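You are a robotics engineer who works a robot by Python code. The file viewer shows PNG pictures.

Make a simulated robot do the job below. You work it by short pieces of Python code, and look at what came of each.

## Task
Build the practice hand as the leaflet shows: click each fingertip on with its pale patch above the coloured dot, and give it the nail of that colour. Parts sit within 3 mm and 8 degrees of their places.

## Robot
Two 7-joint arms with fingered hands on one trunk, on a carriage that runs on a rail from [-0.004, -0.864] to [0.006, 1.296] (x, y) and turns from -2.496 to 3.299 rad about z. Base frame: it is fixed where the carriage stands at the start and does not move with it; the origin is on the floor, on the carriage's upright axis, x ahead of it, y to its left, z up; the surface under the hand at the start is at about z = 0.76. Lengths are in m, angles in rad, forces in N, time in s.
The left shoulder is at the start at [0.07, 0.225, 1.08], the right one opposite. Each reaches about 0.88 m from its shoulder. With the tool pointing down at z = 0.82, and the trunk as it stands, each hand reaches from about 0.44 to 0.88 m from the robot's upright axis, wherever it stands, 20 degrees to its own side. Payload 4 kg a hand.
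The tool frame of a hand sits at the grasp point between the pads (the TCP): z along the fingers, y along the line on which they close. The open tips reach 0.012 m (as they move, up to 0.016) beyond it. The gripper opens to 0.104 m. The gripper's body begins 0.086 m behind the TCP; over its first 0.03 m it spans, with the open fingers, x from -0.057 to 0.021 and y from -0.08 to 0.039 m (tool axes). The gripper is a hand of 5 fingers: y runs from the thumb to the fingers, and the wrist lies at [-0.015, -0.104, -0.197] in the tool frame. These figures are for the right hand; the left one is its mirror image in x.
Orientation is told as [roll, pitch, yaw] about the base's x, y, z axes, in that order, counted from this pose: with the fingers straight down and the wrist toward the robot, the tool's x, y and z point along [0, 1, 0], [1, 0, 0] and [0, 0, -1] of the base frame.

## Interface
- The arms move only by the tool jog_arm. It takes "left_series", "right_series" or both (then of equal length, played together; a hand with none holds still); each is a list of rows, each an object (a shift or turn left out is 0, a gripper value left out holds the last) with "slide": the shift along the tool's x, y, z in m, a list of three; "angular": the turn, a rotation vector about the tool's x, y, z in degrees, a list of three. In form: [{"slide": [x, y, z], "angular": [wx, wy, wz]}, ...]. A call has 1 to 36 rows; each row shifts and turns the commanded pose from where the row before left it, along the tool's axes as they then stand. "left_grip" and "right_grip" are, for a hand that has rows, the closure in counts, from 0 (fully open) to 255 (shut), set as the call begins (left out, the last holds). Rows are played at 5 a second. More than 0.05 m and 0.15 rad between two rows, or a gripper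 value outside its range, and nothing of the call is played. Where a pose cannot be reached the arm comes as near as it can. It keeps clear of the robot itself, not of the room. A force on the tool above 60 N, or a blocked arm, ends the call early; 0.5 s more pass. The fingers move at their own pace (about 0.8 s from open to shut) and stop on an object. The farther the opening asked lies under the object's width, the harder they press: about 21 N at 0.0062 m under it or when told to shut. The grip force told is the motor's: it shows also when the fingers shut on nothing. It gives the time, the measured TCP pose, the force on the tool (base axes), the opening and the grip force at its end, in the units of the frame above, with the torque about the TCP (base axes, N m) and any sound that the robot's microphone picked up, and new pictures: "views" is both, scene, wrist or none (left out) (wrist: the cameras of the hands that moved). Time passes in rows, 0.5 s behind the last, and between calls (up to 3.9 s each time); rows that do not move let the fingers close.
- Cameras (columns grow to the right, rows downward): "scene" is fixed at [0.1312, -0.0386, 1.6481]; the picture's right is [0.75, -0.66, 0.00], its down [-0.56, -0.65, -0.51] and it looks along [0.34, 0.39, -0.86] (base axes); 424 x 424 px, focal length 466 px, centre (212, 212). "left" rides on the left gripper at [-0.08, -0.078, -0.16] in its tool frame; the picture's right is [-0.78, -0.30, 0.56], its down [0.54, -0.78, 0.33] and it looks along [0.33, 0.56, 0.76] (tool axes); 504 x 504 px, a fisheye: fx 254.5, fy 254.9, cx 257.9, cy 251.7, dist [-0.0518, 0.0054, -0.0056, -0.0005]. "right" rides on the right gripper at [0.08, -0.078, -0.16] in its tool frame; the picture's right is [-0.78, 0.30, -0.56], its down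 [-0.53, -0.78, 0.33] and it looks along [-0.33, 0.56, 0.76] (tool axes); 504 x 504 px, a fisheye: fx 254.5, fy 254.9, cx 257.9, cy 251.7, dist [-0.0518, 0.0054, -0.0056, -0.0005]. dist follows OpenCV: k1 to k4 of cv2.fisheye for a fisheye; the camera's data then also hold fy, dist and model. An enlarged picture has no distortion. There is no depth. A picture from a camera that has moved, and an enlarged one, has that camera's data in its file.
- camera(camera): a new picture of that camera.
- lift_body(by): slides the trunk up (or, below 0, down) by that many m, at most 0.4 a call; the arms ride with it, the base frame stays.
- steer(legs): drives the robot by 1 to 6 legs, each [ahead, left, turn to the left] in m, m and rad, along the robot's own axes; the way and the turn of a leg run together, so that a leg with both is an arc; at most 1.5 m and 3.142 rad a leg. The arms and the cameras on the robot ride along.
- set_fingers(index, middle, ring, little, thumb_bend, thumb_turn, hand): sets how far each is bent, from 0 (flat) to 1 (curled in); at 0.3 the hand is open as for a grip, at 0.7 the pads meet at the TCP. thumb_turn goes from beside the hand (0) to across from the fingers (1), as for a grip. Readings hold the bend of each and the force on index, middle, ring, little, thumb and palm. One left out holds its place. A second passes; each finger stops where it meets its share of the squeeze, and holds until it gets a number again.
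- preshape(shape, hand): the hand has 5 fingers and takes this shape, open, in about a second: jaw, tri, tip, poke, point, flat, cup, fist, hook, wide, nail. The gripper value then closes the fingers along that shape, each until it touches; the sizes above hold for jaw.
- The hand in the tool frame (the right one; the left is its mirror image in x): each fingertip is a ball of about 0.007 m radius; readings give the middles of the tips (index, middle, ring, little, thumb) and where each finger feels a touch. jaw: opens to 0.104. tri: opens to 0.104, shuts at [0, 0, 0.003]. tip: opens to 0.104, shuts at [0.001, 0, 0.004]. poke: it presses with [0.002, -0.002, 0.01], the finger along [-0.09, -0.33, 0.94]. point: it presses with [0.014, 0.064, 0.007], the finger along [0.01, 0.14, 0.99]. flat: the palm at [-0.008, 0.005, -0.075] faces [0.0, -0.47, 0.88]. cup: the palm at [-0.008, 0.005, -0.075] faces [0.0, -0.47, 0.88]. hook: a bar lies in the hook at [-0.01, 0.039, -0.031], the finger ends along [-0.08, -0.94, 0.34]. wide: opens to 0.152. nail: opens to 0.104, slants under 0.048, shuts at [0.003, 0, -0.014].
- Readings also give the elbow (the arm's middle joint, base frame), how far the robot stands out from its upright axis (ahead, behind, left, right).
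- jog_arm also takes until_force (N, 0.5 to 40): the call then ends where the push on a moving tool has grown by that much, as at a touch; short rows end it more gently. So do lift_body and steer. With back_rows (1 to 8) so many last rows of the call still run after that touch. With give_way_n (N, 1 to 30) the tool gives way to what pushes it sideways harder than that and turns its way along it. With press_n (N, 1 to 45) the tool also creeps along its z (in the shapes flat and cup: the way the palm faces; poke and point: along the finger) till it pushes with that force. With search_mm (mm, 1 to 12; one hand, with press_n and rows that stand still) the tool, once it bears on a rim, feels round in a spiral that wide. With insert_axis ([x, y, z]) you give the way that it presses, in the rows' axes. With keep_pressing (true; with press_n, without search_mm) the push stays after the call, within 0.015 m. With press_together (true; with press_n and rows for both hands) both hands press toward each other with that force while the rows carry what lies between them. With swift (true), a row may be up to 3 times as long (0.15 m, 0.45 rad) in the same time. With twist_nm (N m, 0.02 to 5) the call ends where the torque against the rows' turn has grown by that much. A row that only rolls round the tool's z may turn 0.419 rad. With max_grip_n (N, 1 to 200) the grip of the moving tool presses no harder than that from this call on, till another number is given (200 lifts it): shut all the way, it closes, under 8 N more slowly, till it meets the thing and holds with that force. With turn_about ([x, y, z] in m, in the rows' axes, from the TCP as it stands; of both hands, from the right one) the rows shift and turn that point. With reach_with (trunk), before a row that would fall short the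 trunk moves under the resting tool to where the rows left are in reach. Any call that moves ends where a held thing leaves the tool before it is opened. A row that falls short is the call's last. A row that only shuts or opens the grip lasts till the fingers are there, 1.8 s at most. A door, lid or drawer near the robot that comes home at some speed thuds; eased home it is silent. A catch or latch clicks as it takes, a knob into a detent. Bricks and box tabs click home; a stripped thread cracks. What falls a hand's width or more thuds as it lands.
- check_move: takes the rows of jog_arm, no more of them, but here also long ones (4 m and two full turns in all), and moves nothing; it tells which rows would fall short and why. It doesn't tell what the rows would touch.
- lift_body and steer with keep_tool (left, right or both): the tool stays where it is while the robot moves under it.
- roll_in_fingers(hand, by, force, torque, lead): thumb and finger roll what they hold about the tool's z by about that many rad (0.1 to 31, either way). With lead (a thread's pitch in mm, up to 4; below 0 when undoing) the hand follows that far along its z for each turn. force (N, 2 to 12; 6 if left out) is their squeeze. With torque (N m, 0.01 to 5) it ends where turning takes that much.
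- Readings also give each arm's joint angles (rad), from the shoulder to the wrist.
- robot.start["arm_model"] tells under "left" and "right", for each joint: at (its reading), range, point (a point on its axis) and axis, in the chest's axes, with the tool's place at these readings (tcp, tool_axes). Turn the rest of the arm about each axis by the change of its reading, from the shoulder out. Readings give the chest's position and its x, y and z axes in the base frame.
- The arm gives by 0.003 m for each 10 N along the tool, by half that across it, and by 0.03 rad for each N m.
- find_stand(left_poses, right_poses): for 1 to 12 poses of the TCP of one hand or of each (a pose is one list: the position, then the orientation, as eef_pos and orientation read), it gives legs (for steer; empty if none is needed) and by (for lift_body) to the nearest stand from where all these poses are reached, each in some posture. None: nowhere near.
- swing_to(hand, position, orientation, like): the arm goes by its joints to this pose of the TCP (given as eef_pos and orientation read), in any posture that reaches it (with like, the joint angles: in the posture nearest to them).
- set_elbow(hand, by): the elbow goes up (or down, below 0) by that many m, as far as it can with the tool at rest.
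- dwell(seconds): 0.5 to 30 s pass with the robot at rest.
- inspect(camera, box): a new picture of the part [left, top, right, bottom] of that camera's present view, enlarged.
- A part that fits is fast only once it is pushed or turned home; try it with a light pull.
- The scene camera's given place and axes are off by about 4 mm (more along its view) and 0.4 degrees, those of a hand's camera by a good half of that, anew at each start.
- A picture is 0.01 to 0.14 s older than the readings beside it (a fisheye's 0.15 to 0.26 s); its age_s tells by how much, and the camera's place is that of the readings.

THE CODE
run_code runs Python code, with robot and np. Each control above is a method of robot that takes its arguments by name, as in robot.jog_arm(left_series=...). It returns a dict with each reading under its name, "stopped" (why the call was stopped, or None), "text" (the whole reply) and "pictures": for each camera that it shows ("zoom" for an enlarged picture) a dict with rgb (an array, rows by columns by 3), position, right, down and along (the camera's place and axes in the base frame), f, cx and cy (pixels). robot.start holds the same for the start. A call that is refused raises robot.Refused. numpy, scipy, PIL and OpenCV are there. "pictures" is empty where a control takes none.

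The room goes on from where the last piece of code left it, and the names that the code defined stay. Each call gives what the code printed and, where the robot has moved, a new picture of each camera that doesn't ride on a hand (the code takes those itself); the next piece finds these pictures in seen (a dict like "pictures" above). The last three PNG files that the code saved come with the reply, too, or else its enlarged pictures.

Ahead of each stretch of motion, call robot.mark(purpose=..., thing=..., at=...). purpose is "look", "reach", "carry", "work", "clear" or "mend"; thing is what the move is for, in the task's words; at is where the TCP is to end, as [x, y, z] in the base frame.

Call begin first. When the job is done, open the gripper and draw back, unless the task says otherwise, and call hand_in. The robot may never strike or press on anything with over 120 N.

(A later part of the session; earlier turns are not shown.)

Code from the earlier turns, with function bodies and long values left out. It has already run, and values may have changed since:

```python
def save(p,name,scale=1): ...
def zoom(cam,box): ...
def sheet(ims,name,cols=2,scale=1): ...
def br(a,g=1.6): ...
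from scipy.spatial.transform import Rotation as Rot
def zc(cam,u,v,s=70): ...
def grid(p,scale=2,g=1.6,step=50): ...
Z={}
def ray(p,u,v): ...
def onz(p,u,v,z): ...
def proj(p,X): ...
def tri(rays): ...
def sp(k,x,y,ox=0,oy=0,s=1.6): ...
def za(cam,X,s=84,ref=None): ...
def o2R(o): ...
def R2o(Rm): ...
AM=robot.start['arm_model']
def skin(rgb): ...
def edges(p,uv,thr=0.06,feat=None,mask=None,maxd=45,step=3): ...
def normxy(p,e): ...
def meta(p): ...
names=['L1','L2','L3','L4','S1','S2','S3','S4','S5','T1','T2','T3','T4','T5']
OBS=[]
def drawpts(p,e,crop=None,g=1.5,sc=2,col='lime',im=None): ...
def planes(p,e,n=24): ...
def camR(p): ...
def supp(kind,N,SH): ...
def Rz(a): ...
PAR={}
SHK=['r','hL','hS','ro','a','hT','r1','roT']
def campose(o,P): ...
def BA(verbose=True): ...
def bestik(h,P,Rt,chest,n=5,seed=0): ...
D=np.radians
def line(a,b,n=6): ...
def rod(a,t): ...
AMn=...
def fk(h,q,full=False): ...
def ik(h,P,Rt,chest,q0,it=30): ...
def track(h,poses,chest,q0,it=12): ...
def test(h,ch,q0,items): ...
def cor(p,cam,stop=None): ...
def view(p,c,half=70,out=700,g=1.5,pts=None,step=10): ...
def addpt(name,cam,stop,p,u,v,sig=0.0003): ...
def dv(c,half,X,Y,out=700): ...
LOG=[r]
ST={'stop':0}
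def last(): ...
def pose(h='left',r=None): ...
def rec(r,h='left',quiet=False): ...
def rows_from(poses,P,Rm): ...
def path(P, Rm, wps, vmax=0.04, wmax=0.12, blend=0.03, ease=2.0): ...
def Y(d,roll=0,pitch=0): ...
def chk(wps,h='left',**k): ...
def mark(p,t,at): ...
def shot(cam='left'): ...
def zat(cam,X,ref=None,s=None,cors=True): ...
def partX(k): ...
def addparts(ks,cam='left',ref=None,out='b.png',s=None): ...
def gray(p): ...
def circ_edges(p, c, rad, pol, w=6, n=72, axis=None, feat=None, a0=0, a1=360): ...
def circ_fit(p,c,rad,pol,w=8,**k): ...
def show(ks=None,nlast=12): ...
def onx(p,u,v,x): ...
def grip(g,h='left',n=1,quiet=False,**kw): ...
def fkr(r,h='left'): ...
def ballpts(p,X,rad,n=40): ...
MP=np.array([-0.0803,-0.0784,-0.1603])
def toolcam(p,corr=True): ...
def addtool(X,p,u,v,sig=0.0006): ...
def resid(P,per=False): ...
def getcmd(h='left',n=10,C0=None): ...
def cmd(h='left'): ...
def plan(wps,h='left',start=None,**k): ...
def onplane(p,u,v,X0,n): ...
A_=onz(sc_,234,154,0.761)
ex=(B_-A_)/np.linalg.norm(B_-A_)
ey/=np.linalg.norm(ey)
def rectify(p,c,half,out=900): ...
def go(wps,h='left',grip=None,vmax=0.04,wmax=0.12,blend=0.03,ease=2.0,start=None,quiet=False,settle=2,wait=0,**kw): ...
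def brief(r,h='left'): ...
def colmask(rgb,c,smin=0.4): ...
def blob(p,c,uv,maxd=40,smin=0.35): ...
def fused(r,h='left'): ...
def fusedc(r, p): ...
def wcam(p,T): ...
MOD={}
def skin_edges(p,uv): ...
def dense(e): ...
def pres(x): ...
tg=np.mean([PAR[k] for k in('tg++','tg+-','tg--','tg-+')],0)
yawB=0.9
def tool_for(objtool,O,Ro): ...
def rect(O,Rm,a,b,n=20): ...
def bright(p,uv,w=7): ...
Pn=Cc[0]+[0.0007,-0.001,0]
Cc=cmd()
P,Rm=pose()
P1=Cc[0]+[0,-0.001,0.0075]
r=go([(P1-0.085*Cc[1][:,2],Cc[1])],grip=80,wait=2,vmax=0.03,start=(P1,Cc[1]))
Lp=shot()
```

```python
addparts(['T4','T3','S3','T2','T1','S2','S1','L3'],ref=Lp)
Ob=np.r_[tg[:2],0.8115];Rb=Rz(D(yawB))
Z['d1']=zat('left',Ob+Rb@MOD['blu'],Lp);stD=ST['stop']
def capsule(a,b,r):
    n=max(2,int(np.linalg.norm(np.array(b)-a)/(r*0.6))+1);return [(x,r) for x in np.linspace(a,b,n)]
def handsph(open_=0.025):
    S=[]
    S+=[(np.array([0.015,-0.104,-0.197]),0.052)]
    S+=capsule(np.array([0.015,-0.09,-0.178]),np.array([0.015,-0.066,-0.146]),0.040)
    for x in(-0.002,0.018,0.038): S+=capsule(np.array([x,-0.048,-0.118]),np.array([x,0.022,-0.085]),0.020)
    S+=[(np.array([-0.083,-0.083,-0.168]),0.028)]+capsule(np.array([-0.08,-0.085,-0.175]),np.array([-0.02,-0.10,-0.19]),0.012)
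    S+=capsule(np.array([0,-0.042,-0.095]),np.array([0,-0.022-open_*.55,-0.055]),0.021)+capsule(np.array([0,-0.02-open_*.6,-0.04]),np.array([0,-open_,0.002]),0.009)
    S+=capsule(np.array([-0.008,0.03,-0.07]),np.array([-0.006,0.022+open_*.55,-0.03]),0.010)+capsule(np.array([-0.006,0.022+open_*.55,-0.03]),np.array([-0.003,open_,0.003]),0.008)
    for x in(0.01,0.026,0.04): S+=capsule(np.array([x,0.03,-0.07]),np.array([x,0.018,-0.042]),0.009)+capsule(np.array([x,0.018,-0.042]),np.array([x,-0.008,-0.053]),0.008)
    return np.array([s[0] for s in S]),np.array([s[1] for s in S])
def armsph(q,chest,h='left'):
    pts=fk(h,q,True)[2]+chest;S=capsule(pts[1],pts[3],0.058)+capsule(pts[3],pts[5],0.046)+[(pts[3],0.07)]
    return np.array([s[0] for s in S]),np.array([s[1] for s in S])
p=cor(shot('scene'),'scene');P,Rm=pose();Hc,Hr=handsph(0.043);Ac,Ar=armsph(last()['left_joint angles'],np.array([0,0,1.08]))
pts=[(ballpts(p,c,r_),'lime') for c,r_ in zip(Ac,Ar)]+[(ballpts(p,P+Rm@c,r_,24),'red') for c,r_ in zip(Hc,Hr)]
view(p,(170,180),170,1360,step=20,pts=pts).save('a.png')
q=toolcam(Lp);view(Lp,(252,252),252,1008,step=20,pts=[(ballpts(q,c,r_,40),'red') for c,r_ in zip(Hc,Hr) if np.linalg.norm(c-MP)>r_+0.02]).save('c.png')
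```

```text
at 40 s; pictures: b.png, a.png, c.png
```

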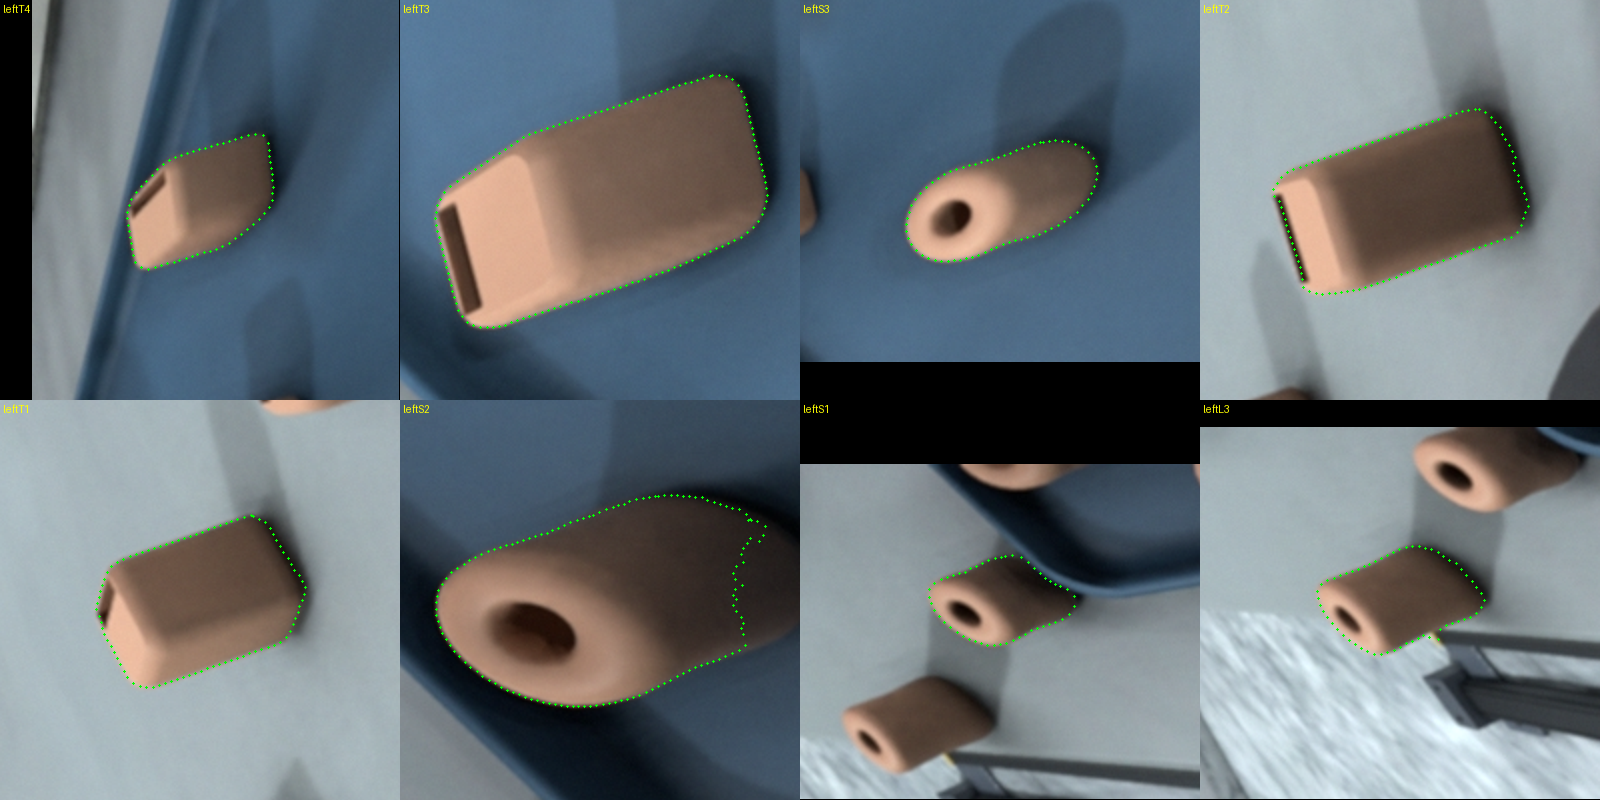

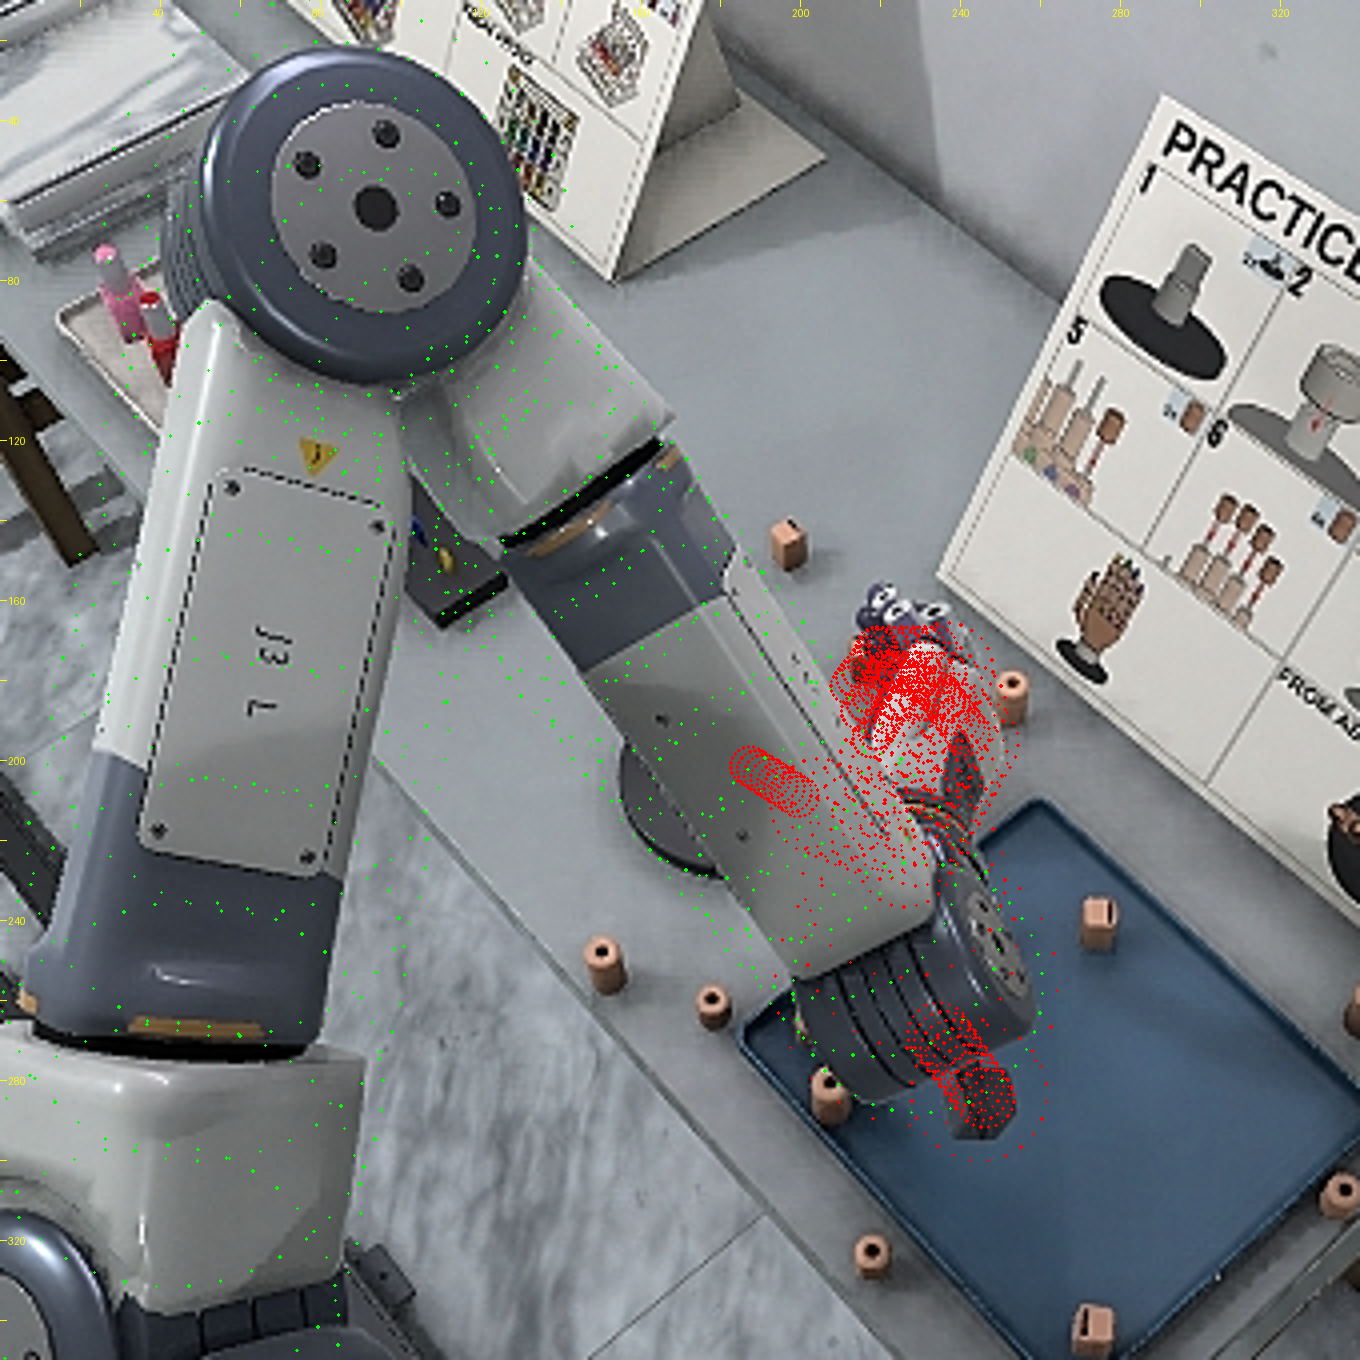

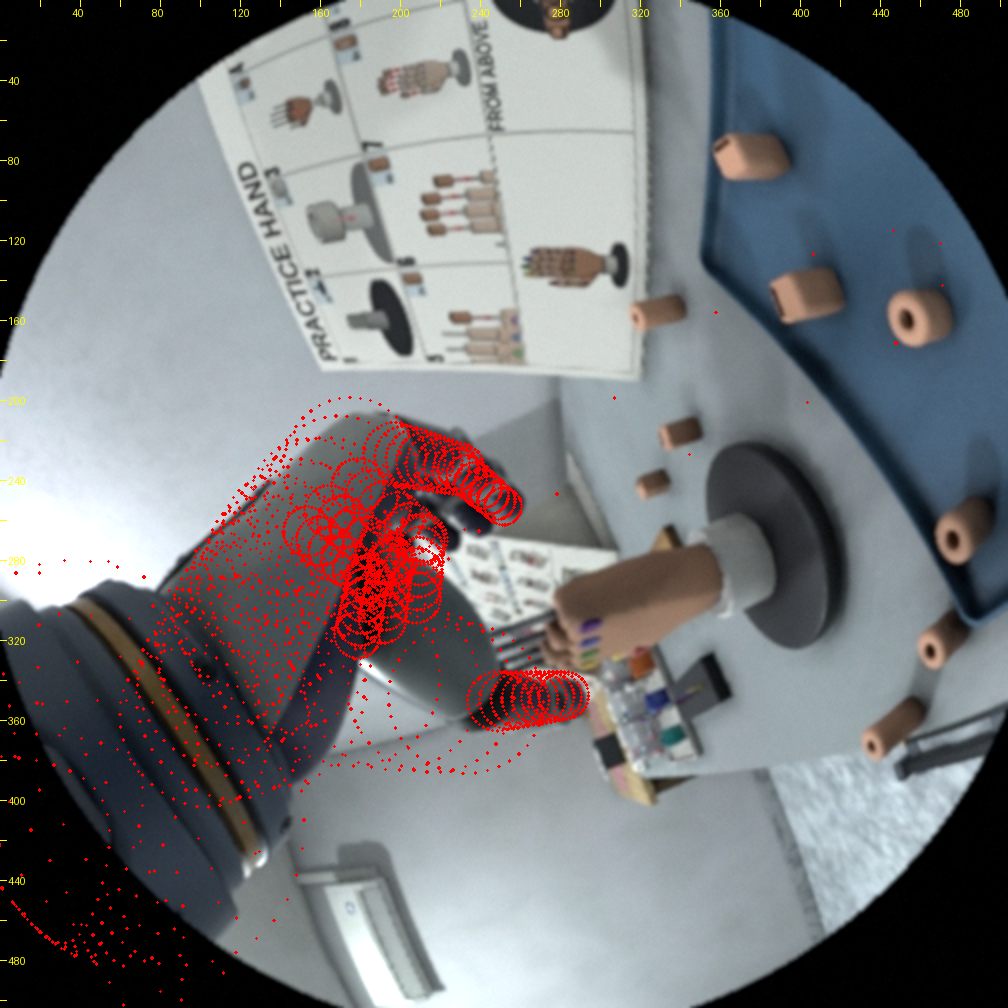

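```python
OBS[:]=[o for o in OBS if not(o['stop']==stD and o['name']=='S2' and o['cam']=='left')]
for o in OBS:
    if o['stop']==stD and o['name'] in('S1','L3','S3'): o['sig']=0.001
sd=BA(False);show(names+['z','shape','scene','left'])
def handsph(open_=0.025):
    S=[(np.array([0.015,-0.104,-0.197]),0.054)]
    S+=capsule(np.array([0.015,-0.09,-0.178]),np.array([0.015,-0.066,-0.146]),0.040)
    for x in(-0.002,0.018,0.038): S+=capsule(np.array([x,-0.048,-0.118]),np.array([x,0.024,-0.082]),0.020)
    S+=[(np.array([-0.083,-0.083,-0.168]),0.028)]+capsule(np.array([-0.08,-0.085,-0.175]),np.array([-0.02,-0.10,-0.19]),0.012)
    S+=capsule(np.array([0,-0.018,-0.088]),np.array([0,-0.02-open_*.45,-0.055]),0.018)+capsule(np.array([0,-0.02-open_*.6,-0.04]),np.array([0,-open_,0.002]),0.009)
    S+=capsule(np.array([-0.008,0.03,-0.07]),np.array([-0.006,0.022+open_*.55,-0.03]),0.010)+capsule(np.array([-0.006,0.022+open_*.55,-0.03]),np.array([-0.003,open_,0.003]),0.008)
    for x in(0.01,0.026,0.04): S+=capsule(np.array([x,0.03,-0.07]),np.array([x,0.018,-0.042]),0.009)+capsule(np.array([x,0.018,-0.042]),np.array([x,-0.008,-0.053]),0.008)
    return np.array([s[0] for s in S]),np.array([s[1] for s in S])
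FN=['little','ring','middle','index','thumb']
SEAT={0:0.0896,1:0.097,2:0.102,3:0.0965,4:0.052};PTOP={0:0.1467,1:0.166,2:0.170,3:0.1645,4:0.100};SS={0:-0.036,1:-0.012,2:0.012,3:0.036,4:0.0628}
STACK={i:0.0 for i in range(5)};GONE=set()
def obstacles(skip=()):
    S=[];nm=[]
    def add(L_,n): S.extend(L_);nm.extend([n]*len(L_))
    for i in range(5):
        b=Ob+Rb@np.array([0,SS[i],0.])
        add(capsule(b+[0,0,0.02],b+[0,0,SEAT[i]-0.011],0.0135),'palm')
        add(capsule(b+[0,0,SEAT[i]],b+[0,0,PTOP[i]-0.003],0.003),'pin'+str(i))
        if STACK[i]>0: add(capsule(b+[0,0,SEAT[i]+.005],b+[0,0,SEAT[i]+STACK[i]-0.008],0.009),'fing'+str(i))
    add([(Ob-[0,0,0.016],0.031)],'cuff')
    for a in np.linspace(0,2*np.pi,24,endpoint=False): add([(np.r_[Ob[:2]+0.056*np.array([np.cos(a),np.sin(a)]),0.769],0.009)],'base')
    SH=dict(zip(SHK,PAR['shape']))
    for k in names:
        if k in GONE or k in skip: continue
        X=partX(k);hh=SH['h'+k[0]]/2-0.008;add(capsule(X-[0,0,hh],X+[0,0,hh],0.0105 if k[0]=='T' else 0.0095),k)
    Pr,Rr=pose('right');Pr=Pr+[0,0,CH['z']-last()['chest position'][2]];c,r_=handsph(0.059);add([(Pr+Rr@(x*[-1,1,1]),y) for x,y in zip(c,r_)],'righthand')
    return np.array([s[0] for s in S]),np.array([s[1] for s in S]),nm
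CH={'z':1.2}
def elbows(W,sw=(-50,0,50)):
    S=np.array([0.07,0.225,CH['z']]);d=np.linalg.norm(W-S);u=(W-S)/d;d=min(d,0.659);a=(0.34**2-0.32**2+d*d)/(2*d);rr=np.sqrt(max(0.34**2-a*a,0))
    up=np.array([0,0,1.])-u*u[2];up/=np.linalg.norm(up);lf=np.cross(up,u)
    return [S+a*u+rr*(np.cos(D(t))*up+np.sin(D(t))*lf) for t in sw],np.linalg.norm(W-S)
def clear(P,Rm,skip=(),open_=0.025,sw=(10,45,80),obs=None):
    oc,orr,nm=obs or obstacles(skip);c,r_=handsph(open_);c=P+c@Rm.T;W=c[0];Es,reach=elbows(W,sw);out={}
    def dist(c,r_):
        d=np.linalg.norm(c[:,None]-oc[None],axis=2)-r_[:,None]-orr[None];i,j=np.unravel_index(d.argmin(),d.shape);best=(d[i,j],nm[j],int(i))
        rel=c-A_;a=np.clip(rel@ex,0,0.423);b=np.clip(rel@ey,0,0.304);dl=np.linalg.norm(rel-a[:,None]*ex-b[:,None]*ey,axis=1)-r_
        if dl.min()<best[0]: best=(dl.min(),'leaflet',int(dl.argmin()))
        return (round(float(best[0])*1e3,1),)+best[1:]
    out['hand']=dist(c,r_)
    out['arm']=[dist(np.linspace(E,W,14),np.linspace(0.06,0.048,14))[:2] for E in Es];out['reach']=round(float(reach),3)
    return out
def graspz(k): 
    X=partX(k);h=dict(zip(SHK,PAR['shape']))['h'+k[0]];return np.r_[X[:2],X[2]+h/2-0.0075+0.004]
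for k in names[:9]:
    for yw in(-60,-30,0,30,60,90): print(k,yw,clear(graspz(k),Y(yw),(k,)))
```

```text
L1 [ 0.5896  0.3558 -0.    ] [0.0007 0.0007 1.    ]
L2 [ 0.5913  0.0978 -0.    ] [0.0009 0.0011 1.    ]
L3 [0.3173 0.3754 0.    ] [0.0008 0.0007 1.    ]
L4 [ 0.356   0.2424 -0.    ] [0.0008 0.0009 1.    ]
S1 [0.3454 0.3224 0.    ] [0.0008 0.0007 1.    ]
S2 [ 0.3752  0.279  -0.    ] [0.0008 0.0008 1.    ]
S3 [ 0.432   0.2368 -0.    ] [0.0008 0.0008 1.    ]
S4 [0.319  0.1701 0.    ] [0.0009 0.001  1.    ]
S5 [0.5087 0.0415 0.    ] [0.0009 0.0012 1.    ]
T1 [ 0.5709  0.5268 -0.0957] [0.0006 0.0006 0.0195]
T2 [0.5499 0.4339 0.948 ] [0.0006 0.0006 0.0166]
T3 [0.48   0.2655 0.9166] [0.0007 0.0008 0.0195]
T4 [ 0.5247  0.2232 -0.7906] [0.0007 0.0009 0.0183]
T5 [0.3708 0.0744 2.2923] [0.0009 0.0012 0.0376]
z [0.7595 0.0042] [0.0007 0.0002]
shape [0.0088 0.0363 0.022  0.0031 0.0088 0.0271 0.0041 0.0027] [0.0001 0.0007 0.0007 0.0005 0.0001 0.0005 0.0003 0.0005]
scene [ 0.0003  0.0013  0.0052  0.0066 -0.0071  0.0093] [0.0016 0.0015 0.0024 0.0014 0.0014 0.0014]
left [-0.0005  0.0001 -0.0029  0.0005  0.0036 -0.0003] [0.0004 0.0005 0.001  0.0015 0.0011 0.0013]
[('right', 0, 'S5', 0.86), ('left', 5, 'S1', 0.77), ('left', 21, 'T4', 0.16), ('left', 21, 'T3', 0.13), ('left', 21, 'S3', 0.17), ('left', 21, 'T2', 0.14), ('left', 21, 'T1', 0.17), ('left', 21, 'S1', 0.47), ('left', 21, 'L3', 0.45)]
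L1 -60 {'hand': (-1.2, 'pin0', 24), 'arm': [(37.4, 'pin2'), (24.8, 'pin2'), (3.1, 'pin3')], 'reach': 0.572}
L1 -30 {'hand': (5.5, 'pin1', 0), 'arm': [(9.2, 'pin1'), (1.7, 'pin2'), (-16.6, 'pin2')], 'reach': 0.523}
L1 0 {'hand': (-2.0, 'pin0', 0), 'arm': [(4.0, 'pin0'), (2.7, 'pin1'), (-11.5, 'pin1')], 'reach': 0.488}
L1 30 {'hand': (19.9, 'leaflet', 60), 'arm': [(41.5, 'pin0'), (36.7, 'pin0'), (19.2, 'pin1')], 'reach': 0.481}
L1 60 {'hand': (26.8, 'leaflet', 60), 'arm': [(92.9, 'pin0'), (75.7, 'pin0'), (40.1, 'pin1')], 'reach': 0.503}
L1 90 {'hand': (30.4, 'leaflet', 24), 'arm': [(110.8, 'leaflet'), (103.5, 'pin0'), (53.5, 'pin1')], 'reach': 0.548}
L2 -60 {'hand': (26.1, 'leaflet', 90), 'arm': [(84.0, 'righthand'), (131.6, 'leaflet'), (75.1, 'pin1')], 'reach': 0.527}
L2 -30 {'hand': (26.8, 'leaflet', 60), 'arm': [(69.0, 'righthand'), (140.1, 'righthand'), (85.7, 'pin1')], 'reach': 0.491}
L2 0 {'hand': (22.3, 'leaflet', 60), 'arm': [(53.7, 'righthand'), (113.1, 'righthand'), (102.2, 'pin1')], 'reach': 0.481}
L2 30 {'hand': (23.6, 'leaflet', 60), 'arm': [(52.2, 'righthand'), (79.1, 'righthand'), (104.4, 'righthand')], 'reach': 0.502}
L2 60 {'hand': (30.5, 'leaflet', 60), 'arm': [(30.9, 'righthand'), (47.7, 'righthand'), (79.7, 'righthand')], 'reach': 0.545}
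L2 90 {'hand': (37.7, 'leaflet', 24), 'arm': [(13.3, 'righthand'), (28.7, 'righthand'), (60.7, 'righthand')], 'reach': 0.595}
L3 -60 {'hand': (20.9, 'S1', 60), 'arm': [(117.8, 'pin3'), (117.8, 'pin3'), (117.8, 'pin3')], 'reach': 0.386}
L3 -30 {'hand': (24.4, 'S1', 60), 'arm': [(160.9, 'pin2'), (160.9, 'pin2'), (160.9, 'pin2')], 'reach': 0.343}
L3 0 {'hand': (35.1, 'S1', 60), 'arm': [(182.6, 'pin1'), (184.1, 'pin1'), (184.1, 'pin1')], 'reach': 0.304}
L3 30 {'hand': (44.7, 'base', 60), 'arm': [(174.2, 'pin1'), (185.1, 'pin0'), (185.1, 'pin0')], 'reach': 0.281}
L3 60 {'hand': (35.5, 'S1', 45), 'arm': [(157.7, 'pin0'), (164.2, 'pin0'), (169.4, 'pin0')], 'reach': 0.287}
L3 90 {'hand': (24.6, 'S1', 45), 'arm': [(136.6, 'pin0'), (131.5, 'pin0'), (136.3, 'pin0')], 'reach': 0.317}
L4 -60 {'hand': (20.4, 'S2', 45), 'arm': [(93.6, 'pin0'), (93.6, 'pin0'), (93.6, 'pin0')], 'reach': 0.342}
L4 -30 {'hand': (31.8, 'S2', 45), 'arm': [(142.2, 'pin0'), (144.8, 'pin0'), (145.1, 'pin0')], 'reach': 0.301}
L4 0 {'hand': (25.6, 'S2', 60), 'arm': [(168.1, 'righthand'), (163.8, 'pin1'), (181.2, 'pin0')], 'reach': 0.277}
L4 30 {'hand': (13.8, 'S2', 60), 'arm': [(85.4, 'righthand'), (163.4, 'pin1'), (157.6, 'pin1')], 'reach': 0.28}
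L4 60 {'hand': (5.7, 'S2', 60), 'arm': [(56.9, 'righthand'), (164.5, 'S4'), (125.5, 'pin1')], 'reach': 0.309}
L4 90 {'hand': (8.0, 'S2', 60), 'arm': [(57.5, 'righthand'), (163.7, 'T5'), (112.9, 'pin1')], 'reach': 0.352}
S1 -60 {'hand': (9.0, 'S2', 58), 'arm': [(89.5, 'pin1'), (89.5, 'pin1'), (89.5, 'pin1')], 'reach': 0.38}
S1 -30 {'hand': (10.4, 'S2', 58), 'arm': [(132.8, 'pin1'), (134.4, 'pin0'), (134.4, 'pin0')], 'reach': 0.338}
S1 0 {'hand': (22.6, 'S2', 58), 'arm': [(148.0, 'L3'), (148.0, 'L3'), (148.0, 'L3')], 'reach': 0.304}
S1 30 {'hand': (22.5, 'L3', 90), 'arm': [(154.1, 'pin1'), (159.0, 'L4'), (159.0, 'L4')], 'reach': 0.293}
S1 60 {'hand': (18.2, 'L3', 90), 'arm': [(134.8, 'righthand'), (140.5, 'L4'), (140.5, 'L4')], 'reach': 0.308}
S1 90 {'hand': (16.1, 'S2', 44), 'arm': [(105.4, 'righthand'), (128.8, 'L4'), (119.9, 'pin0')], 'reach': 0.344}
S2 -60 {'hand': (10.1, 'S1', 45), 'arm': [(63.3, 'pin0'), (63.3, 'pin0'), (63.3, 'pin0')], 'reach': 0.378}
S2 -30 {'hand': (14.1, 'S1', 45), 'arm': [(111.7, 'pin0'), (112.0, 'pin0'), (112.0, 'pin0')], 'reach': 0.335}
S2 0 {'hand': (18.6, 'L4', 45), 'arm': [(141.6, 'pin0'), (145.4, 'pin0'), (150.9, 'pin0')], 'reach': 0.307}
S2 30 {'hand': (4.7, 'L4', 43), 'arm': [(135.2, 'righthand'), (145.2, 'pin1'), (145.4, 'L4')], 'reach': 0.303}
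S2 60 {'hand': (-4.9, 'L4', 43), 'arm': [(83.1, 'righthand'), (140.6, 'L4'), (128.4, 'pin1')], 'reach': 0.328}
S2 90 {'hand': (2.6, 'L4', 43), 'arm': [(71.8, 'righthand'), (141.5, 'L4'), (106.0, 'pin1')], 'reach': 0.368}
S3 -60 {'hand': (24.4, 'pin0', 0), 'arm': [(30.4, 'pin0'), (30.4, 'pin0'), (30.4, 'pin0')], 'reach': 0.406}
S3 -30 {'hand': (23.8, 'T3', 90), 'arm': [(82.9, 'pin0'), (82.0, 'pin0'), (82.9, 'pin0')], 'reach': 0.364}
S3 0 {'hand': (20.2, 'T3', 58), 'arm': [(130.8, 'pin0'), (118.6, 'pin0'), (119.1, 'pin0')], 'reach': 0.341}
S3 30 {'hand': (10.4, 'T3', 57), 'arm': [(86.3, 'righthand'), (136.1, 'L4'), (117.8, 'pin1')], 'reach': 0.346}
S3 60 {'hand': (13.3, 'T3', 57), 'arm': [(61.6, 'righthand'), (149.7, 'L4'), (103.4, 'pin1')], 'reach': 0.377}
S3 90 {'hand': (26.1, 'T3', 58), 'arm': [(57.3, 'righthand'), (151.5, 'T5'), (96.8, 'pin1')], 'reach': 0.421}
S4 -60 {'hand': (42.6, 'L4', 96), 'arm': [(142.3, 'L4'), (140.7, 'pin0'), (142.3, 'L4')], 'reach': 0.311}
S4 -30 {'hand': (35.9, 'L4', 90), 'arm': [(137.3, 'righthand'), (153.7, 'pin1'), (161.2, 'L4')], 'reach': 0.28}
S4 0 {'hand': (28.2, 'L4', 90), 'arm': [(69.3, 'righthand'), (154.2, 'pin1'), (144.4, 'pin2')], 'reach': 0.271}
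S4 30 {'hand': (39.1, 'L4', 90), 'arm': [(54.9, 'righthand'), (126.2, 'righthand'), (99.9, 'pin1')], 'reach': 0.287}
S4 60 {'hand': (29.6, 'L4', 52), 'arm': [(48.2, 'righthand'), (92.9, 'righthand'), (102.5, 'pin1')], 'reach': 0.322}
S4 90 {'hand': (31.0, 'L4', 52), 'arm': [(44.8, 'righthand'), (91.4, 'righthand'), (107.5, 'pin1')], 'reach': 0.361}
S5 -60 {'hand': (54.0, 'L2', 90), 'arm': [(60.7, 'righthand'), (144.5, 'righthand'), (89.1, 'pin1')], 'reach': 0.467}
S5 -30 {'hand': (46.2, 'L2', 90), 'arm': [(52.3, 'righthand'), (139.7, 'righthand'), (99.2, 'pin1')], 'reach': 0.438}
S5 0 {'hand': (55.5, 'L2', 90), 'arm': [(49.2, 'righthand'), (104.2, 'righthand'), (110.3, 'pin1')], 'reach': 0.437}
S5 30 {'hand': (48.9, 'L2', 52), 'arm': [(45.6, 'righthand'), (77.8, 'righthand'), (133.4, 'pin1')], 'reach': 0.465}
S5 60 {'hand': (49.5, 'L2', 52), 'arm': [(51.8, 'righthand'), (72.3, 'righthand'), (108.5, 'righthand')], 'reach': 0.511}
S5 90 {'hand': (62.4, 'L2', 52), 'arm': [(61.6, 'righthand'), (53.0, 'righthand'), (84.7, 'righthand')], 'reach': 0.559}
at 40 s; pictures: none, as the robot has not moved
```

```python
mark('reach','long finger segment',graspz('L1'))
r=rec(robot.lift_body(by=0.12,keep_tool='left'))
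r=rec(robot.preshape(shape='tip',hand='left'))
CH['z']=r['chest position'][2];print(r['right_eef_pos'])
def pathclear(wps,skip=(),held=None,open_=0.025,start=None,sw=(10,45,80),**k):
    rows,ps=plan(wps,start=start,**k);obs=obstacles(skip);res=[clear(P,Rm,open_=open_,obs=obs,sw=sw) for P,Rm in ps]
    i=int(np.argmin([x['hand'][0] for x in res]));print('n',len(ps),'hand',i,res[i]['hand'],'arm',[min(x['arm'][j] for x in res) for j in range(len(sw))],'reach',min(x['reach'] for x in res),max(x['reach'] for x in res))
    if held is not None:
        oc,orr,nm=obs;d=[]
        for P,Rm in ps:
            c=P+np.array(held)@Rm.T;dd=np.linalg.norm(c[:,None]-oc[None],axis=2)-0.0095-orr[None];d.append((round(dd.min()*1e3,1),nm[np.unravel_index(dd.argmin(),dd.shape)[1]]))
        print('  held',d)
    t=robot.check_move(left_series=rows[:36])['text'].split('\n');print('  ',[x for x in t if 'fingertips' not in x])
g=graspz('L1');wps=[(np.array([0.535,0.325,0.90]),Rz(D(32))@Y(0,22)),(g+[0,0,0.045],Y(55)),(g,Y(55))]
pathclear(wps,('L1',),open_=0.04,blend=0.04)
```

```text
t 41.1 stop None pos [0.4438, 0.3461, 0.9156] ori [1.084, 0.013, 0.027] F [0.1, -0.9, -0.4] T [0.0, -0.02, 0.0] w 0.0719 0.2
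  ff [0.0, 0.1, 0.1, 0.0, 0.0, 0.0] bend [0.43, 0.42, 0.43, 0.43, 0.42, 0.99] q [-1.124, 2.56, 0.595, 2.313, 0.771, -1.848, 1.421] elbow [0.3401, 0.3998, 1.2499] chest 1.1386
  tips [[-0.0068, 0.0426, 0.0034], [0.0114, 0.0431, 0.0036], [0.0279, 0.0431, -0.0003], [0.0431, 0.0458, -0.0131], [0.0, -0.0429, 0.003]]
   left hand out of reach, approached as far as the arm can row 1
t 42.0 stop None pos [0.4436, 0.3461, 0.916] ori [1.084, 0.013, 0.027] F [-0.7, -0.1, 0.6] T [0.04, -0.01, 0.01] w 0.0916 0.1
  ff [0.0, 0.0, 0.1, 0.1, 0.1, 0.0] bend [0.31, 0.91, 0.92, 0.93, 0.35, 0.98] q [-1.122, 2.56, 0.595, 2.314, 0.771, -1.848, 1.421] elbow [0.3391, 0.4036, 1.2495] chest 1.1386
  tips [[0.0001, 0.0584, 0.0019], [0.0089, -0.0028, -0.0455], [0.0251, -0.0078, -0.0499], [0.0356, -0.0097, -0.0569], [0.0006, -0.059, 0.0013]]
[0.6077, 0.0406, 1.0853]
getcmd? 0.003143166939180153 8
n 16 hand 15 (17.5, 'leaflet', 60) arm [(84.4, 'pin0'), (66.0, 'pin0'), (26.8, 'pin1')] reach 0.307 0.475
   ['left hand would fall short: row 16 (row 16: joint 1, 2 at its end (1 is at the shoulder); short by 0.01 m and 0.0 rad; another posture of the arm reaches the last pose; with reach_with the robot looks for a place from which the rows are in reach)']
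at 44 s; pictures: scene
```

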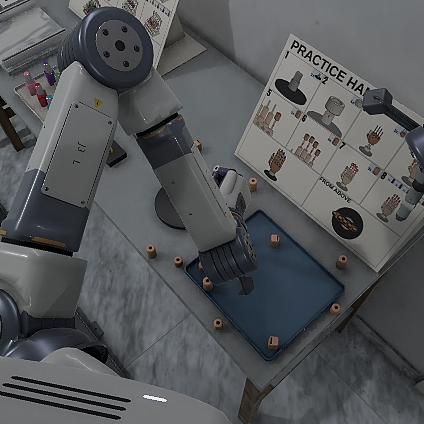

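```python
def dav(Rm,axes):
    # Rm = rod(a1,t1) rod(a2,t2) rod(a3,t3); both solutions
    a1,a2,a3=axes;v=Rm@a3;c=a1@v
    A=a1@(a3-a2*(a2@a3));B=a1@np.cross(a2,a3);Cn=c-(a1@a2)*(a2@a3);rr=np.hypot(A,B);out=[]
    for sg in(1,-1):
        t2=np.arctan2(B,A)+sg*np.arccos(np.clip(Cn/rr,-1,1));w=rod(a2,t2)@a3
        w_=w-a1*(a1@w);v_=v-a1*(a1@v);t1=np.arctan2(a1@np.cross(w_,v_),w_@v_)
        R3=(rod(a1,t1)@rod(a2,t2)).T@Rm;t3=Rot.from_matrix(R3).as_rotvec()@a3;out.append(np.array([t1,t2,t3]))
    return out
def wrap(a,mid): return (a-mid+np.pi)%(2*np.pi)-np.pi+mid
def aik(P,Rm,sw,chest,h='left'):
    m=AMn[h];S=m['pt'][1];E0=m['pt'][3];W0=m['pt'][5];Rt0=np.array(AM[h]['tool_axes']).T
    W=P-chest+Rm@(Rt0.T@(W0-np.array(AM[h]['tcp'])));l1=np.linalg.norm(E0-S);l2=np.linalg.norm(W0-E0);d=np.linalg.norm(W-S)
    if d>l1+l2-1e-4 or d<0.1: return []
    j4=np.pi-np.arccos((l1*l1+l2*l2-d*d)/(2*l1*l2));j40=np.arccos((E0-S)@(W0-E0)/l1/l2);d4=j4-j40
    u=(W-S)/d;a=(l1*l1-l2*l2+d*d)/(2*d);rr=np.sqrt(l1*l1-a*a);up=np.array([0,0,1.])-u*u[2];up/=np.linalg.norm(up);lf=np.cross(up,u)*(1 if h=='left' else -1)
    E=S+a*u+rr*(np.cos(D(sw))*up+np.sin(D(sw))*lf);R4=rod(m['ax'][3],d4);W1=E0+R4@(W0-E0)
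    Rs=Rot.align_vectors([E-S,W-S],[E0-S,W1-S])[0].as_matrix();Rw=(Rs@R4).T@Rm@Rt0.T;out=[];rg=m['rg']
    for s_ in dav(Rs,m['ax'][:3]):
        for w_ in dav(Rw,m['ax'][4:]):
            q=wrap(m['at']+np.r_[s_,d4,w_],rg.mean(1));out.append((q,np.min(np.minimum(q-rg[:,0],rg[:,1]-q)),E+chest))
    return out
def fam(q): return ('A' if q[1]>np.pi/2 else 'B')+('-' if q[5]<0 else '+')
def ranges(P,Rm,cz,cy=0,h='left',mg=0.08):
    o={}
    for sw in range(-20,151,10):
        for q,m,E in aik(np.array(P),Rm,sw,np.array([0,cy,cz]),h):
            if m>mg: o.setdefault(fam(q),[]).append(sw)
    return ' '.join('%s:%d..%d(%d)'%(k,min(v),max(v),len(v)) for k,v in sorted(o.items()))
def swivel(r,h='left'):
    S=np.array([0.07,0.225,r['chest position'][2]]);P,Rm=pose(h,r);W=P+Rm@[0.015,-0.104,-0.197];u=(W-S)/np.linalg.norm(W-S);up=np.array([0,0,1.])-u*u[2];up/=np.linalg.norm(up);lf=np.cross(up,u);e=np.array(r[h+'_elbow'])-S
    return np.degrees(np.arctan2(e@lf,e@up))
print([round(swivel(r)) for r in LOG])
pin=lambda i,z:np.r_[(Ob+Rb@np.array([0,SS[i],0.]))[:2],z]
tests=[('L1',graspz('L1'),Y(55)),('L2',graspz('L2'),Y(0)),('L3',graspz('L3'),Y(0)),('L4',graspz('L4'),Y(-20)),('S1',graspz('S1'),Y(0)),('S2',graspz('S2'),Y(-10)),('S3',graspz('S3'),Y(-20)),('S4',graspz('S4'),Y(-20)),('S4',graspz('S4'),Y(-60)),('S5',graspz('S5'),Y(0)),
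('pin2hi',pin(2,1.03),Y(0)),('pin2lo',pin(2,0.94),Y(0)),('pin0',pin(0,0.92),Y(0)),('pin4',pin(4,0.89),Y(0,-15)),('pin-180',pin(2,1.01),Y(-180)),('pin-90',pin(2,1.01),Y(-90)),('pin90',pin(2,1.01),Y(90)),
('T1',graspz('T1'),Y(-5,-30)),('T2',graspz('T2'),Y(-126)),('T2',graspz('T2'),Y(54,40)),('T3',graspz('T3'),Y(-127)),('T4',graspz('T4'),Y(-45)),('T4',graspz('T4'),Y(135)),('T5',graspz('T5'),Y(-49)),('nail',[.405,.76,.8],Y(0))]
for n,P,Rm in tests: print(n.ljust(8),' | '.join(ranges(P,Rm,cz).ljust(62) for cz in(1.14,1.2)))
```

```text
[117, 45, 34, 34, 34, 56, 58, 61, 56, 38, 38, 38, 38, 38, 37, 37, 46, 46, 45, 44, 44, 47, 49, 49]
L1       B+:60..110(6) B-:60..150(10)                                   | B+:50..110(7) B-:50..150(11)                                  
L2       B+:50..120(8) B-:50..150(11)                                   | B+:50..110(7) B-:50..150(11)                                  
L3                                                                      | A+:10..30(3) A-:10..60(6) B+:90..150(4) B-:80..150(8)         
L4                                                                      | B+:100..120(3) B-:70..150(9)                                  
S1                                                                      | B+:120..130(2) B-:60..150(10)                                 
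S2       A-:20..50(4) B+:80..130(6) B-:70..150(9)                       | B+:110..130(3) B-:60..150(10)                                 
S3       A-:40..40(1) B+:70..130(7) B-:70..150(9)                       | B+:80..130(6) B-:60..150(10)                                  
S4                                                                      | B-:70..150(9)                                                 
S4       B+:70..150(6) B-:70..150(9)                                    | B+:70..150(7) B-:60..150(10)                                  
S5       B+:50..110(7) B-:50..150(11)                                   | B+:50..100(6) B-:50..150(11)                                  
pin2hi   A+:50..110(7) A-:40..110(8) B+:-20..140(7) B-:-20..140(7)      | A+:30..100(8) A-:30..100(8) B+:-20..130(6) B-:-20..150(8)     
pin2lo   A+:30..100(8) A-:30..100(8) B+:-20..130(6) B-:-20..150(8)      | A+:20..90(7) A-:30..90(7) B+:-20..120(5) B-:-20..150(8)       
pin0     A+:30..90(7) A-:30..90(7) B+:100..140(5) B-:100..150(6)        | A+:40..80(5) A-:20..80(7) B+:90..130(5) B-:90..150(7)         
pin4     A+:10..50(5) A-:10..100(9) B+:-20..0(3) B-:-20..150(9)         | A+:0..50(6) A-:0..80(8) B+:-20..-20(1) B-:-20..150(8)         
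pin-180  A+:40..50(2)                                                   | A+:40..60(3) A-:60..60(1) B+:60..60(1) B-:60..60(1)           
pin-90   A+:30..90(7) A-:60..90(4) B+:-20..120(5) B-:-20..120(5)        | A+:20..80(7) A-:60..80(3) B+:-20..120(6) B-:-20..120(6)       
pin90    A+:40..70(4) A-:40..70(4)                                      | A+:40..70(4) A-:40..70(4) B+:70..80(2) B-:70..80(2)           
T1       B+:50..150(11) B-:70..150(9)                                   | B+:30..150(13) B-:30..150(10)                                 
T2       B+:40..110(8) B-:40..110(8)                                    | B+:40..150(12) B-:40..150(12)                                 
T2       B+:50..90(5) B-:50..90(5)                                      | B+:50..150(7) B-:50..150(11)                                  
T3       B+:50..130(9) B-:50..130(9)                                    | B+:50..130(9) B-:50..130(9)                                   
T4       B+:60..150(4) B-:60..150(10)                                   | B+:60..150(5) B-:60..150(10)                                  
T4       B+:50..80(4)                                                   | B+:50..90(5)                                                  
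T5       B+:70..130(7) B-:60..150(10)                                   | B+:90..120(4) B-:60..150(10)                                  
nail     A+:10..50(5) A-:10..20(2) B+:60..150(10) B-:60..150(10)        | B+:40..150(12) B-:60..150(10)
at 44 s; pictures: none, as the robot has not moved
```

```python
def yawrange(P,cz,cy,h,roll=0):
    out=[]
    for yw in range(-270,271,30):
        pass
tR=[('L1',graspz('L1'),Y(55)),('L2',graspz('L2'),Y(0)),('L3',graspz('L3'),Y(20)),('L4',graspz('L4'),Y(0)),('S1',graspz('S1'),Y(0)),('S2',graspz('S2'),Y(-10)),('S3',graspz('S3'),Y(-20)),('S4',graspz('S4'),Y(0)),('S4',graspz('S4'),Y(-50)),('S5',graspz('S5'),Y(0)),
('pin2hi',pin(2,1.03),Y(0)),('pin2lo',pin(2,0.94),Y(0)),('pin0',pin(0,0.92),Y(0)),('pin4',pin(4,0.89),Y(0,-15)),('pin180',pin(2,1.01),Y(-180)),('pin-90',pin(2,1.01),Y(-90)),('pin90',pin(2,1.01),Y(90)),
('T1',graspz('T1'),Y(-5,-30)),('T1 175',graspz('T1'),Y(175)),('T1 85',graspz('T1'),Y(85)),('T2',graspz('T2'),Y(-126)),('T2',graspz('T2'),Y(54,40)),('T3',graspz('T3'),Y(-127)),('T4',graspz('T4'),Y(-45)),('T4',graspz('T4'),Y(135)),('T5',graspz('T5'),Y(-49)),('nail',[.405,.76,.8],Y(0)),('nailY',[.405,.63,.8],Y(0))]
for cy in(0.32,):
  for h in('right','left'):
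    print(h,cy)
    for n,P,Rm in (tR if h=='right' else tR[10:]): print(n.ljust(8),' | '.join(ranges(P,Rm,cz,cy,h).ljust(62) for cz in(1.14,1.2)))
print('right from here')
for n,P,Rm in tR[10:17]: print(n.ljust(8),' | '.join(ranges(P,Rm,1.14,cy,'right').ljust(62) for cy in(0.1,0.2)))
print(swivel(robot.start,'right'))
```

```text
right 0.32
L1       B+:40..150(6) B-:40..150(12)                                   | B+:50..150(5) B-:50..150(11)                                  
L2       B+:60..140(9) B-:60..150(10)                                   | B+:50..130(9) B-:50..150(11)                                  
L3       B+:40..100(7) B-:40..150(12)                                   | B+:50..80(4) B-:50..150(11)                                   
L4       B+:50..90(5) B-:50..150(11)                                    | B+:60..70(2) B-:60..150(10)                                   
S1       B+:40..100(7) B-:40..150(11)                                   | B+:60..90(4) B-:60..150(10)                                   
S2       B+:40..100(7) B-:40..110(8)                                    | B+:60..90(4) B-:60..150(10)                                   
S3       B+:50..110(7) B-:50..150(10)                                   | B+:50..90(5) B-:50..150(11)                                   
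S4                                                                      | B-:70..150(9)                                                 
S4       B+:50..80(4)                                                   | B+:60..80(3)                                                  
S5       B+:60..140(9) B-:60..150(10)                                   | B+:70..130(7) B-:60..150(10)                                  
pin2hi   B+:10..90(9) B-:10..90(9)                                      | B+:20..100(9) B-:20..100(9)                                   
pin2lo   B+:20..100(9) B-:20..100(9)                                    | B+:30..120(10) B-:30..120(10)                                 
pin0     B+:20..110(10) B-:20..110(10)                                  | B+:30..120(10) B-:30..120(10)                                 
pin4     B+:80..90(2) B-:80..90(2)                                      | B+:90..110(3) B-:90..110(3)                                   
pin180   B+:40..90(6) B-:60..90(4)                                      | B+:40..100(7) B-:50..100(6)                                   
pin-90                                                                  |                                                               
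pin90    B+:20..150(7) B-:20..150(12)                                   | B+:30..150(7) B-:50..150(11)                                  
T1                                                                      |                                                               
T1 175                                                                  |                                                               
T1 85    B+:50..150(11) B-:50..150(11)                                  | B+:60..140(9) B-:60..140(9)                                   
T2                                                                      |                                                               
T2       B+:50..150(10) B-:80..150(8)                                   | B+:50..150(11) B-:80..150(8)                                  
T3       B+:40..80(5) B-:60..80(3)                                      | B+:50..90(5) B-:70..90(3)                                     
T4       B+:40..100(7) B-:40..100(7)                                    | B+:50..110(7) B-:50..150(11)                                  
T4       B+:50..140(10) B-:50..140(10)                                  | B+:50..150(11) B-:50..150(11)                                 
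T5       B+:60..90(4) B-:60..90(4)                                      | B+:60..90(4) B-:60..150(10)                                   
nail                                                                    |                                                               
nailY                                                                   |                                                               
left 0.32
pin2hi   A+:60..70(2) A-:60..70(2) B+:40..100(7) B-:40..100(7)          | A+:60..60(1) A-:60..60(1) B+:40..110(8) B-:40..110(8)         
pin2lo   B+:50..110(7) B-:50..110(7)                                    | B+:50..130(9) B-:50..130(9)                                   
pin0     B+:40..110(8) B-:40..110(8)                                    | B+:40..120(9) B-:40..140(11)                                  
pin4     A+:50..60(2) A-:50..60(2) B+:70..150(9) B-:70..150(9)          | B+:70..150(9) B-:70..150(9)                                   
pin180   B+:40..80(5) B-:50..80(4)                                      | B+:40..90(6) B-:40..90(6)                                     
pin-90   A+:50..70(3) A-:60..70(2) B+:60..140(9) B-:60..140(9)          | A+:50..60(2) A-:50..60(2) B+:60..150(10) B-:60..150(10)       
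pin90    B+:20..60(5) B-:20..50(4)                                      | B+:30..60(4) B-:30..30(1)                                     
T1       B+:60..150(10) B-:60..150(10)                                  | B+:50..140(9) B-:60..150(10)                                  
T1 175   B+:40..80(5) B-:40..80(5)                                      | B+:40..100(7) B-:60..100(5)                                   
T1 85    B+:50..90(5) B-:50..90(5)                                      | B+:50..100(6) B-:50..100(6)                                   
T2       B+:50..150(11) B-:50..150(11)                                  | B+:50..150(11) B-:50..150(11)                                 
T2       B+:40..60(3) B-:40..60(3)                                      | B+:50..80(4) B-:50..80(4)                                     
T3       B+:40..150(12) B-:60..150(10)                                  | B+:50..150(11) B-:60..150(10)                                 
T4       B+:40..140(11) B-:40..150(12)                                  | B+:50..140(10) B-:50..150(11)                                 
T4                                                                      |                                                               
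T5       B+:70..130(7) B-:70..150(9)                                    | B+:70..120(6) B-:70..150(9)                                   
nail     A+:10..80(6) A-:20..80(7) B+:90..110(3) B-:90..150(7)          | A+:0..60(4) A-:10..60(6) B+:70..150(5) B-:70..150(9)          
nailY    A-:30..60(4) B+:80..140(7) B-:80..150(8)                       | B+:100..140(5) B-:70..150(9)                                  
right from here
pin2hi                                                                  |                                                               
pin2lo                                                                  |                                                               
pin0                                                                    | B+:50..110(7) B-:50..110(7)                                   
pin4                                                                    |                                                               
pin180                                                                  |                                                               
pin-90                                                                  |                                                               
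pin90                                                                   | B+:30..140(6) B-:40..140(11)                                  
-105.90732924656523
at 44 s; pictures: none, as the robot has not moved
```

```python
def simswing(q0,q1,chest,h='left',n=15,pr=True):
    obs=obstacles();oc,orr,nm=obs;best=1
    for t in np.linspace(0,1,n):
        q=np.array(q0)*(1-t)+np.array(q1)*t;P,Rm,pts,_=fk(h,q,True);P=P+chest;c,r_=handsph(0.059);c=P+(c*([1,1,1] if h=='left' else [-1,1,1]))@Rm.T
        a,ar=armsph(q,chest,h);c=np.r_[c,a];r_=np.r_[r_,ar+0.005];d=np.linalg.norm(c[:,None]-oc[None],axis=2)-r_[:,None]-orr[None]
        best=min(best,d.min())
        if pr: print(round(t,2),P,np.round(np.degrees(R2o(Rm))),round(d.min(),3),nm[np.unravel_index(d.argmin(),d.shape)[1]])
    return best
def sols(P,Rm,chest,f,h='left',sws=range(0,151,10),mg=0.08): return [(sw,q,m) for sw in sws for q,m,E in aik(np.array(P),Rm,sw,chest,h) if m>mg and fam(q)==f]
chest=np.array([0,0,CH['z']]);qn=last()['left_joint angles']
for P,Rm in(([0.32,0.125,1.05],Y(-60)),([0.36,0.36,1.12],Y(-60)),([0.42,0.42,1.12],Y(0))):
    print(P,ranges(P,Rm,CH['z']))
print(ranges(graspz('L3'),Y(-60,-15),1.139,0.27),'|',ranges(graspz('L3'),Y(-30,-15),1.139,0.27),'|',ranges(pin(4,0.89),Y(0,-15),1.139,0.27),'|',ranges(pin(4,0.96),Y(0,-15),1.139,0.27),'|',ranges(pin(2,1.03),Y(0),1.139,0.27))
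s1=sols([0.32,0.125,1.05],Y(-60),chest,'B-');s2=sols([0.32,0.125,1.05],Y(-60),chest,'B+')
for s_ in s1+s2: print(s_)
simswing(qn,s1[len(s1)//2][1],chest)
```

```text
[0.32, 0.125, 1.05] 
[0.36, 0.36, 1.12] A+:50..110(7) A-:70..110(5) B+:-20..140(4) B-:-20..140(4)
[0.42, 0.42, 1.12] A+:60..110(6) A-:50..110(7) B+:-20..130(3) B-:-20..130(3)
B+:60..150(5) B-:60..150(10) |  | A+:50..70(3) A-:40..70(4) B+:80..150(8) B-:80..150(8) | A+:40..80(5) A-:40..80(5) B+:80..150(8) B-:80..150(8) | A+:50..80(4) A-:50..80(4) B+:50..110(7) B-:50..110(7)
Traceback (most recent call last):
  File "code52", line 17, in <module>
    simswing(qn,s1[len(s1)//2][1],chest)
                ~~^^^^^^^^^^^^
IndexError: list index out of range
at 44 s; pictures: none, as the robot has not moved
```

```python
CH['z']=1.2;P,Rm=pose();P=P+[0,0,1.2-1.1386]
for yw,ro in((0,-15),(-20,-15),(-40,-15),(0,-25)):
    print(yw,ro,ranges(graspz('L3'),Y(yw,ro),1.2),clear(graspz('L3'),Y(yw,ro),('L3',),sw=(10,35,60)))
for ro in(-10,-15,-20,-25): print(ro,clear(pin(4,Ob[2]+SEAT[4]+0.0328),Y(0.9,ro),('L3',),open_=0.022,sw=(10,45,80))['hand'])
g=graspz('L3');wps=[(np.array([0.375,0.335,0.935]),Y(-10,25)),(g+[0,0,0.05],Y(-20,-15)),(g,Y(-20,-15))]
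for P_,R_ in path(P,Rm,wps,blend=0.05): print(P_,ranges(P_,R_,1.2,mg=0.02),clear(P_,R_,('L3',),open_=0.045)['hand'])
```

```text
0 -15 A+:0..60(6) A-:20..60(5) B+:30..150(4) B-:30..150(8) {'hand': (34.7, 'S1', 60), 'arm': [(182.1, 'pin2'), (182.1, 'pin2'), (182.1, 'pin2')], 'reach': 0.341}
-20 -15 A+:0..60(7) A-:30..60(4) B+:80..150(8) B-:80..150(8) {'hand': (27.2, 'S1', 60), 'arm': [(153.3, 'pin3'), (153.3, 'pin3'), (153.3, 'pin3')], 'reach': 0.374}
-40 -15 A+:0..60(7) A-:0..60(6) B+:80..150(8) B-:80..150(8) {'hand': (22.2, 'S1', 60), 'arm': [(118.1, 'pin3'), (118.1, 'pin3'), (118.1, 'pin3')], 'reach': 0.406}
0 -25 A+:0..50(6) A-:0..30(4) B+:30..150(3) B-:30..150(8) {'hand': (34.7, 'S1', 60), 'arm': [(181.0, 'palm'), (181.0, 'palm'), (181.0, 'palm')], 'reach': 0.37}
-10 (10.0, 'pin4', 46)
-15 (10.0, 'pin4', 46)
-20 (10.0, 'pin4', 46)
-25 (10.0, 'pin4', 46)
[0.4406 0.3456 0.9755] A+:50..50(1) A-:50..50(1) B+:60..150(2) B-:60..150(2) (48.4, 'pin0', 60)
[0.4315 0.3441 0.9699] A+:50..50(1) A-:50..50(1) B+:60..150(3) B-:60..150(3) (44.0, 'pin0', 60)
[0.4195 0.3422 0.9625] A+:50..50(1) A-:50..50(1) B+:60..150(5) B-:60..150(6) (41.5, 'pin0', 60)
[0.4074 0.3402 0.955 ]  (42.9, 'pin0', 60)
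[0.3954 0.3383 0.9476]  (47.1, 'pin0', 60)
[0.3833 0.3363 0.9401]  (53.7, 'pin0', 60)
[0.3721 0.3374 0.9299]  (56.8, 'palm', 60)
[0.3625 0.3438 0.9149]  (52.3, 'palm', 60)
[0.353  0.3504 0.8996]  (51.8, 'pin0', 23)
[0.3434 0.3571 0.8843] A+:10..90(7) A-:10..90(9) B+:-20..150(5) B-:40..150(8) (48.9, 'pin0', 23)
[0.3339 0.3638 0.8689] A+:0..90(9) A-:10..100(10) B+:-20..150(8) B-:20..150(9) (54.0, 'pin0', 23)
[0.3244 0.3705 0.8536] A+:-10..120(9) A-:-10..120(10) B+:-20..150(11) B-:-20..150(9) (54.3, 'palm', 23)
[0.3179 0.3751 0.8306] A+:-10..120(12) A-:-10..120(12) B+:-20..150(10) B-:-20..150(10) (48.5, 'S1', 60)
[0.3173 0.3754 0.8022] A+:-10..70(9) A-:-10..70(9) B+:30..150(9) B-:30..150(9) (27.8, 'S1', 60)
[0.3173 0.3754 0.7923] A+:-10..60(8) A-:-10..60(8) B+:80..150(8) B-:80..150(8) (22.7, 'S1', 60)
at 44 s; pictures: none, as the robot has not moved
```

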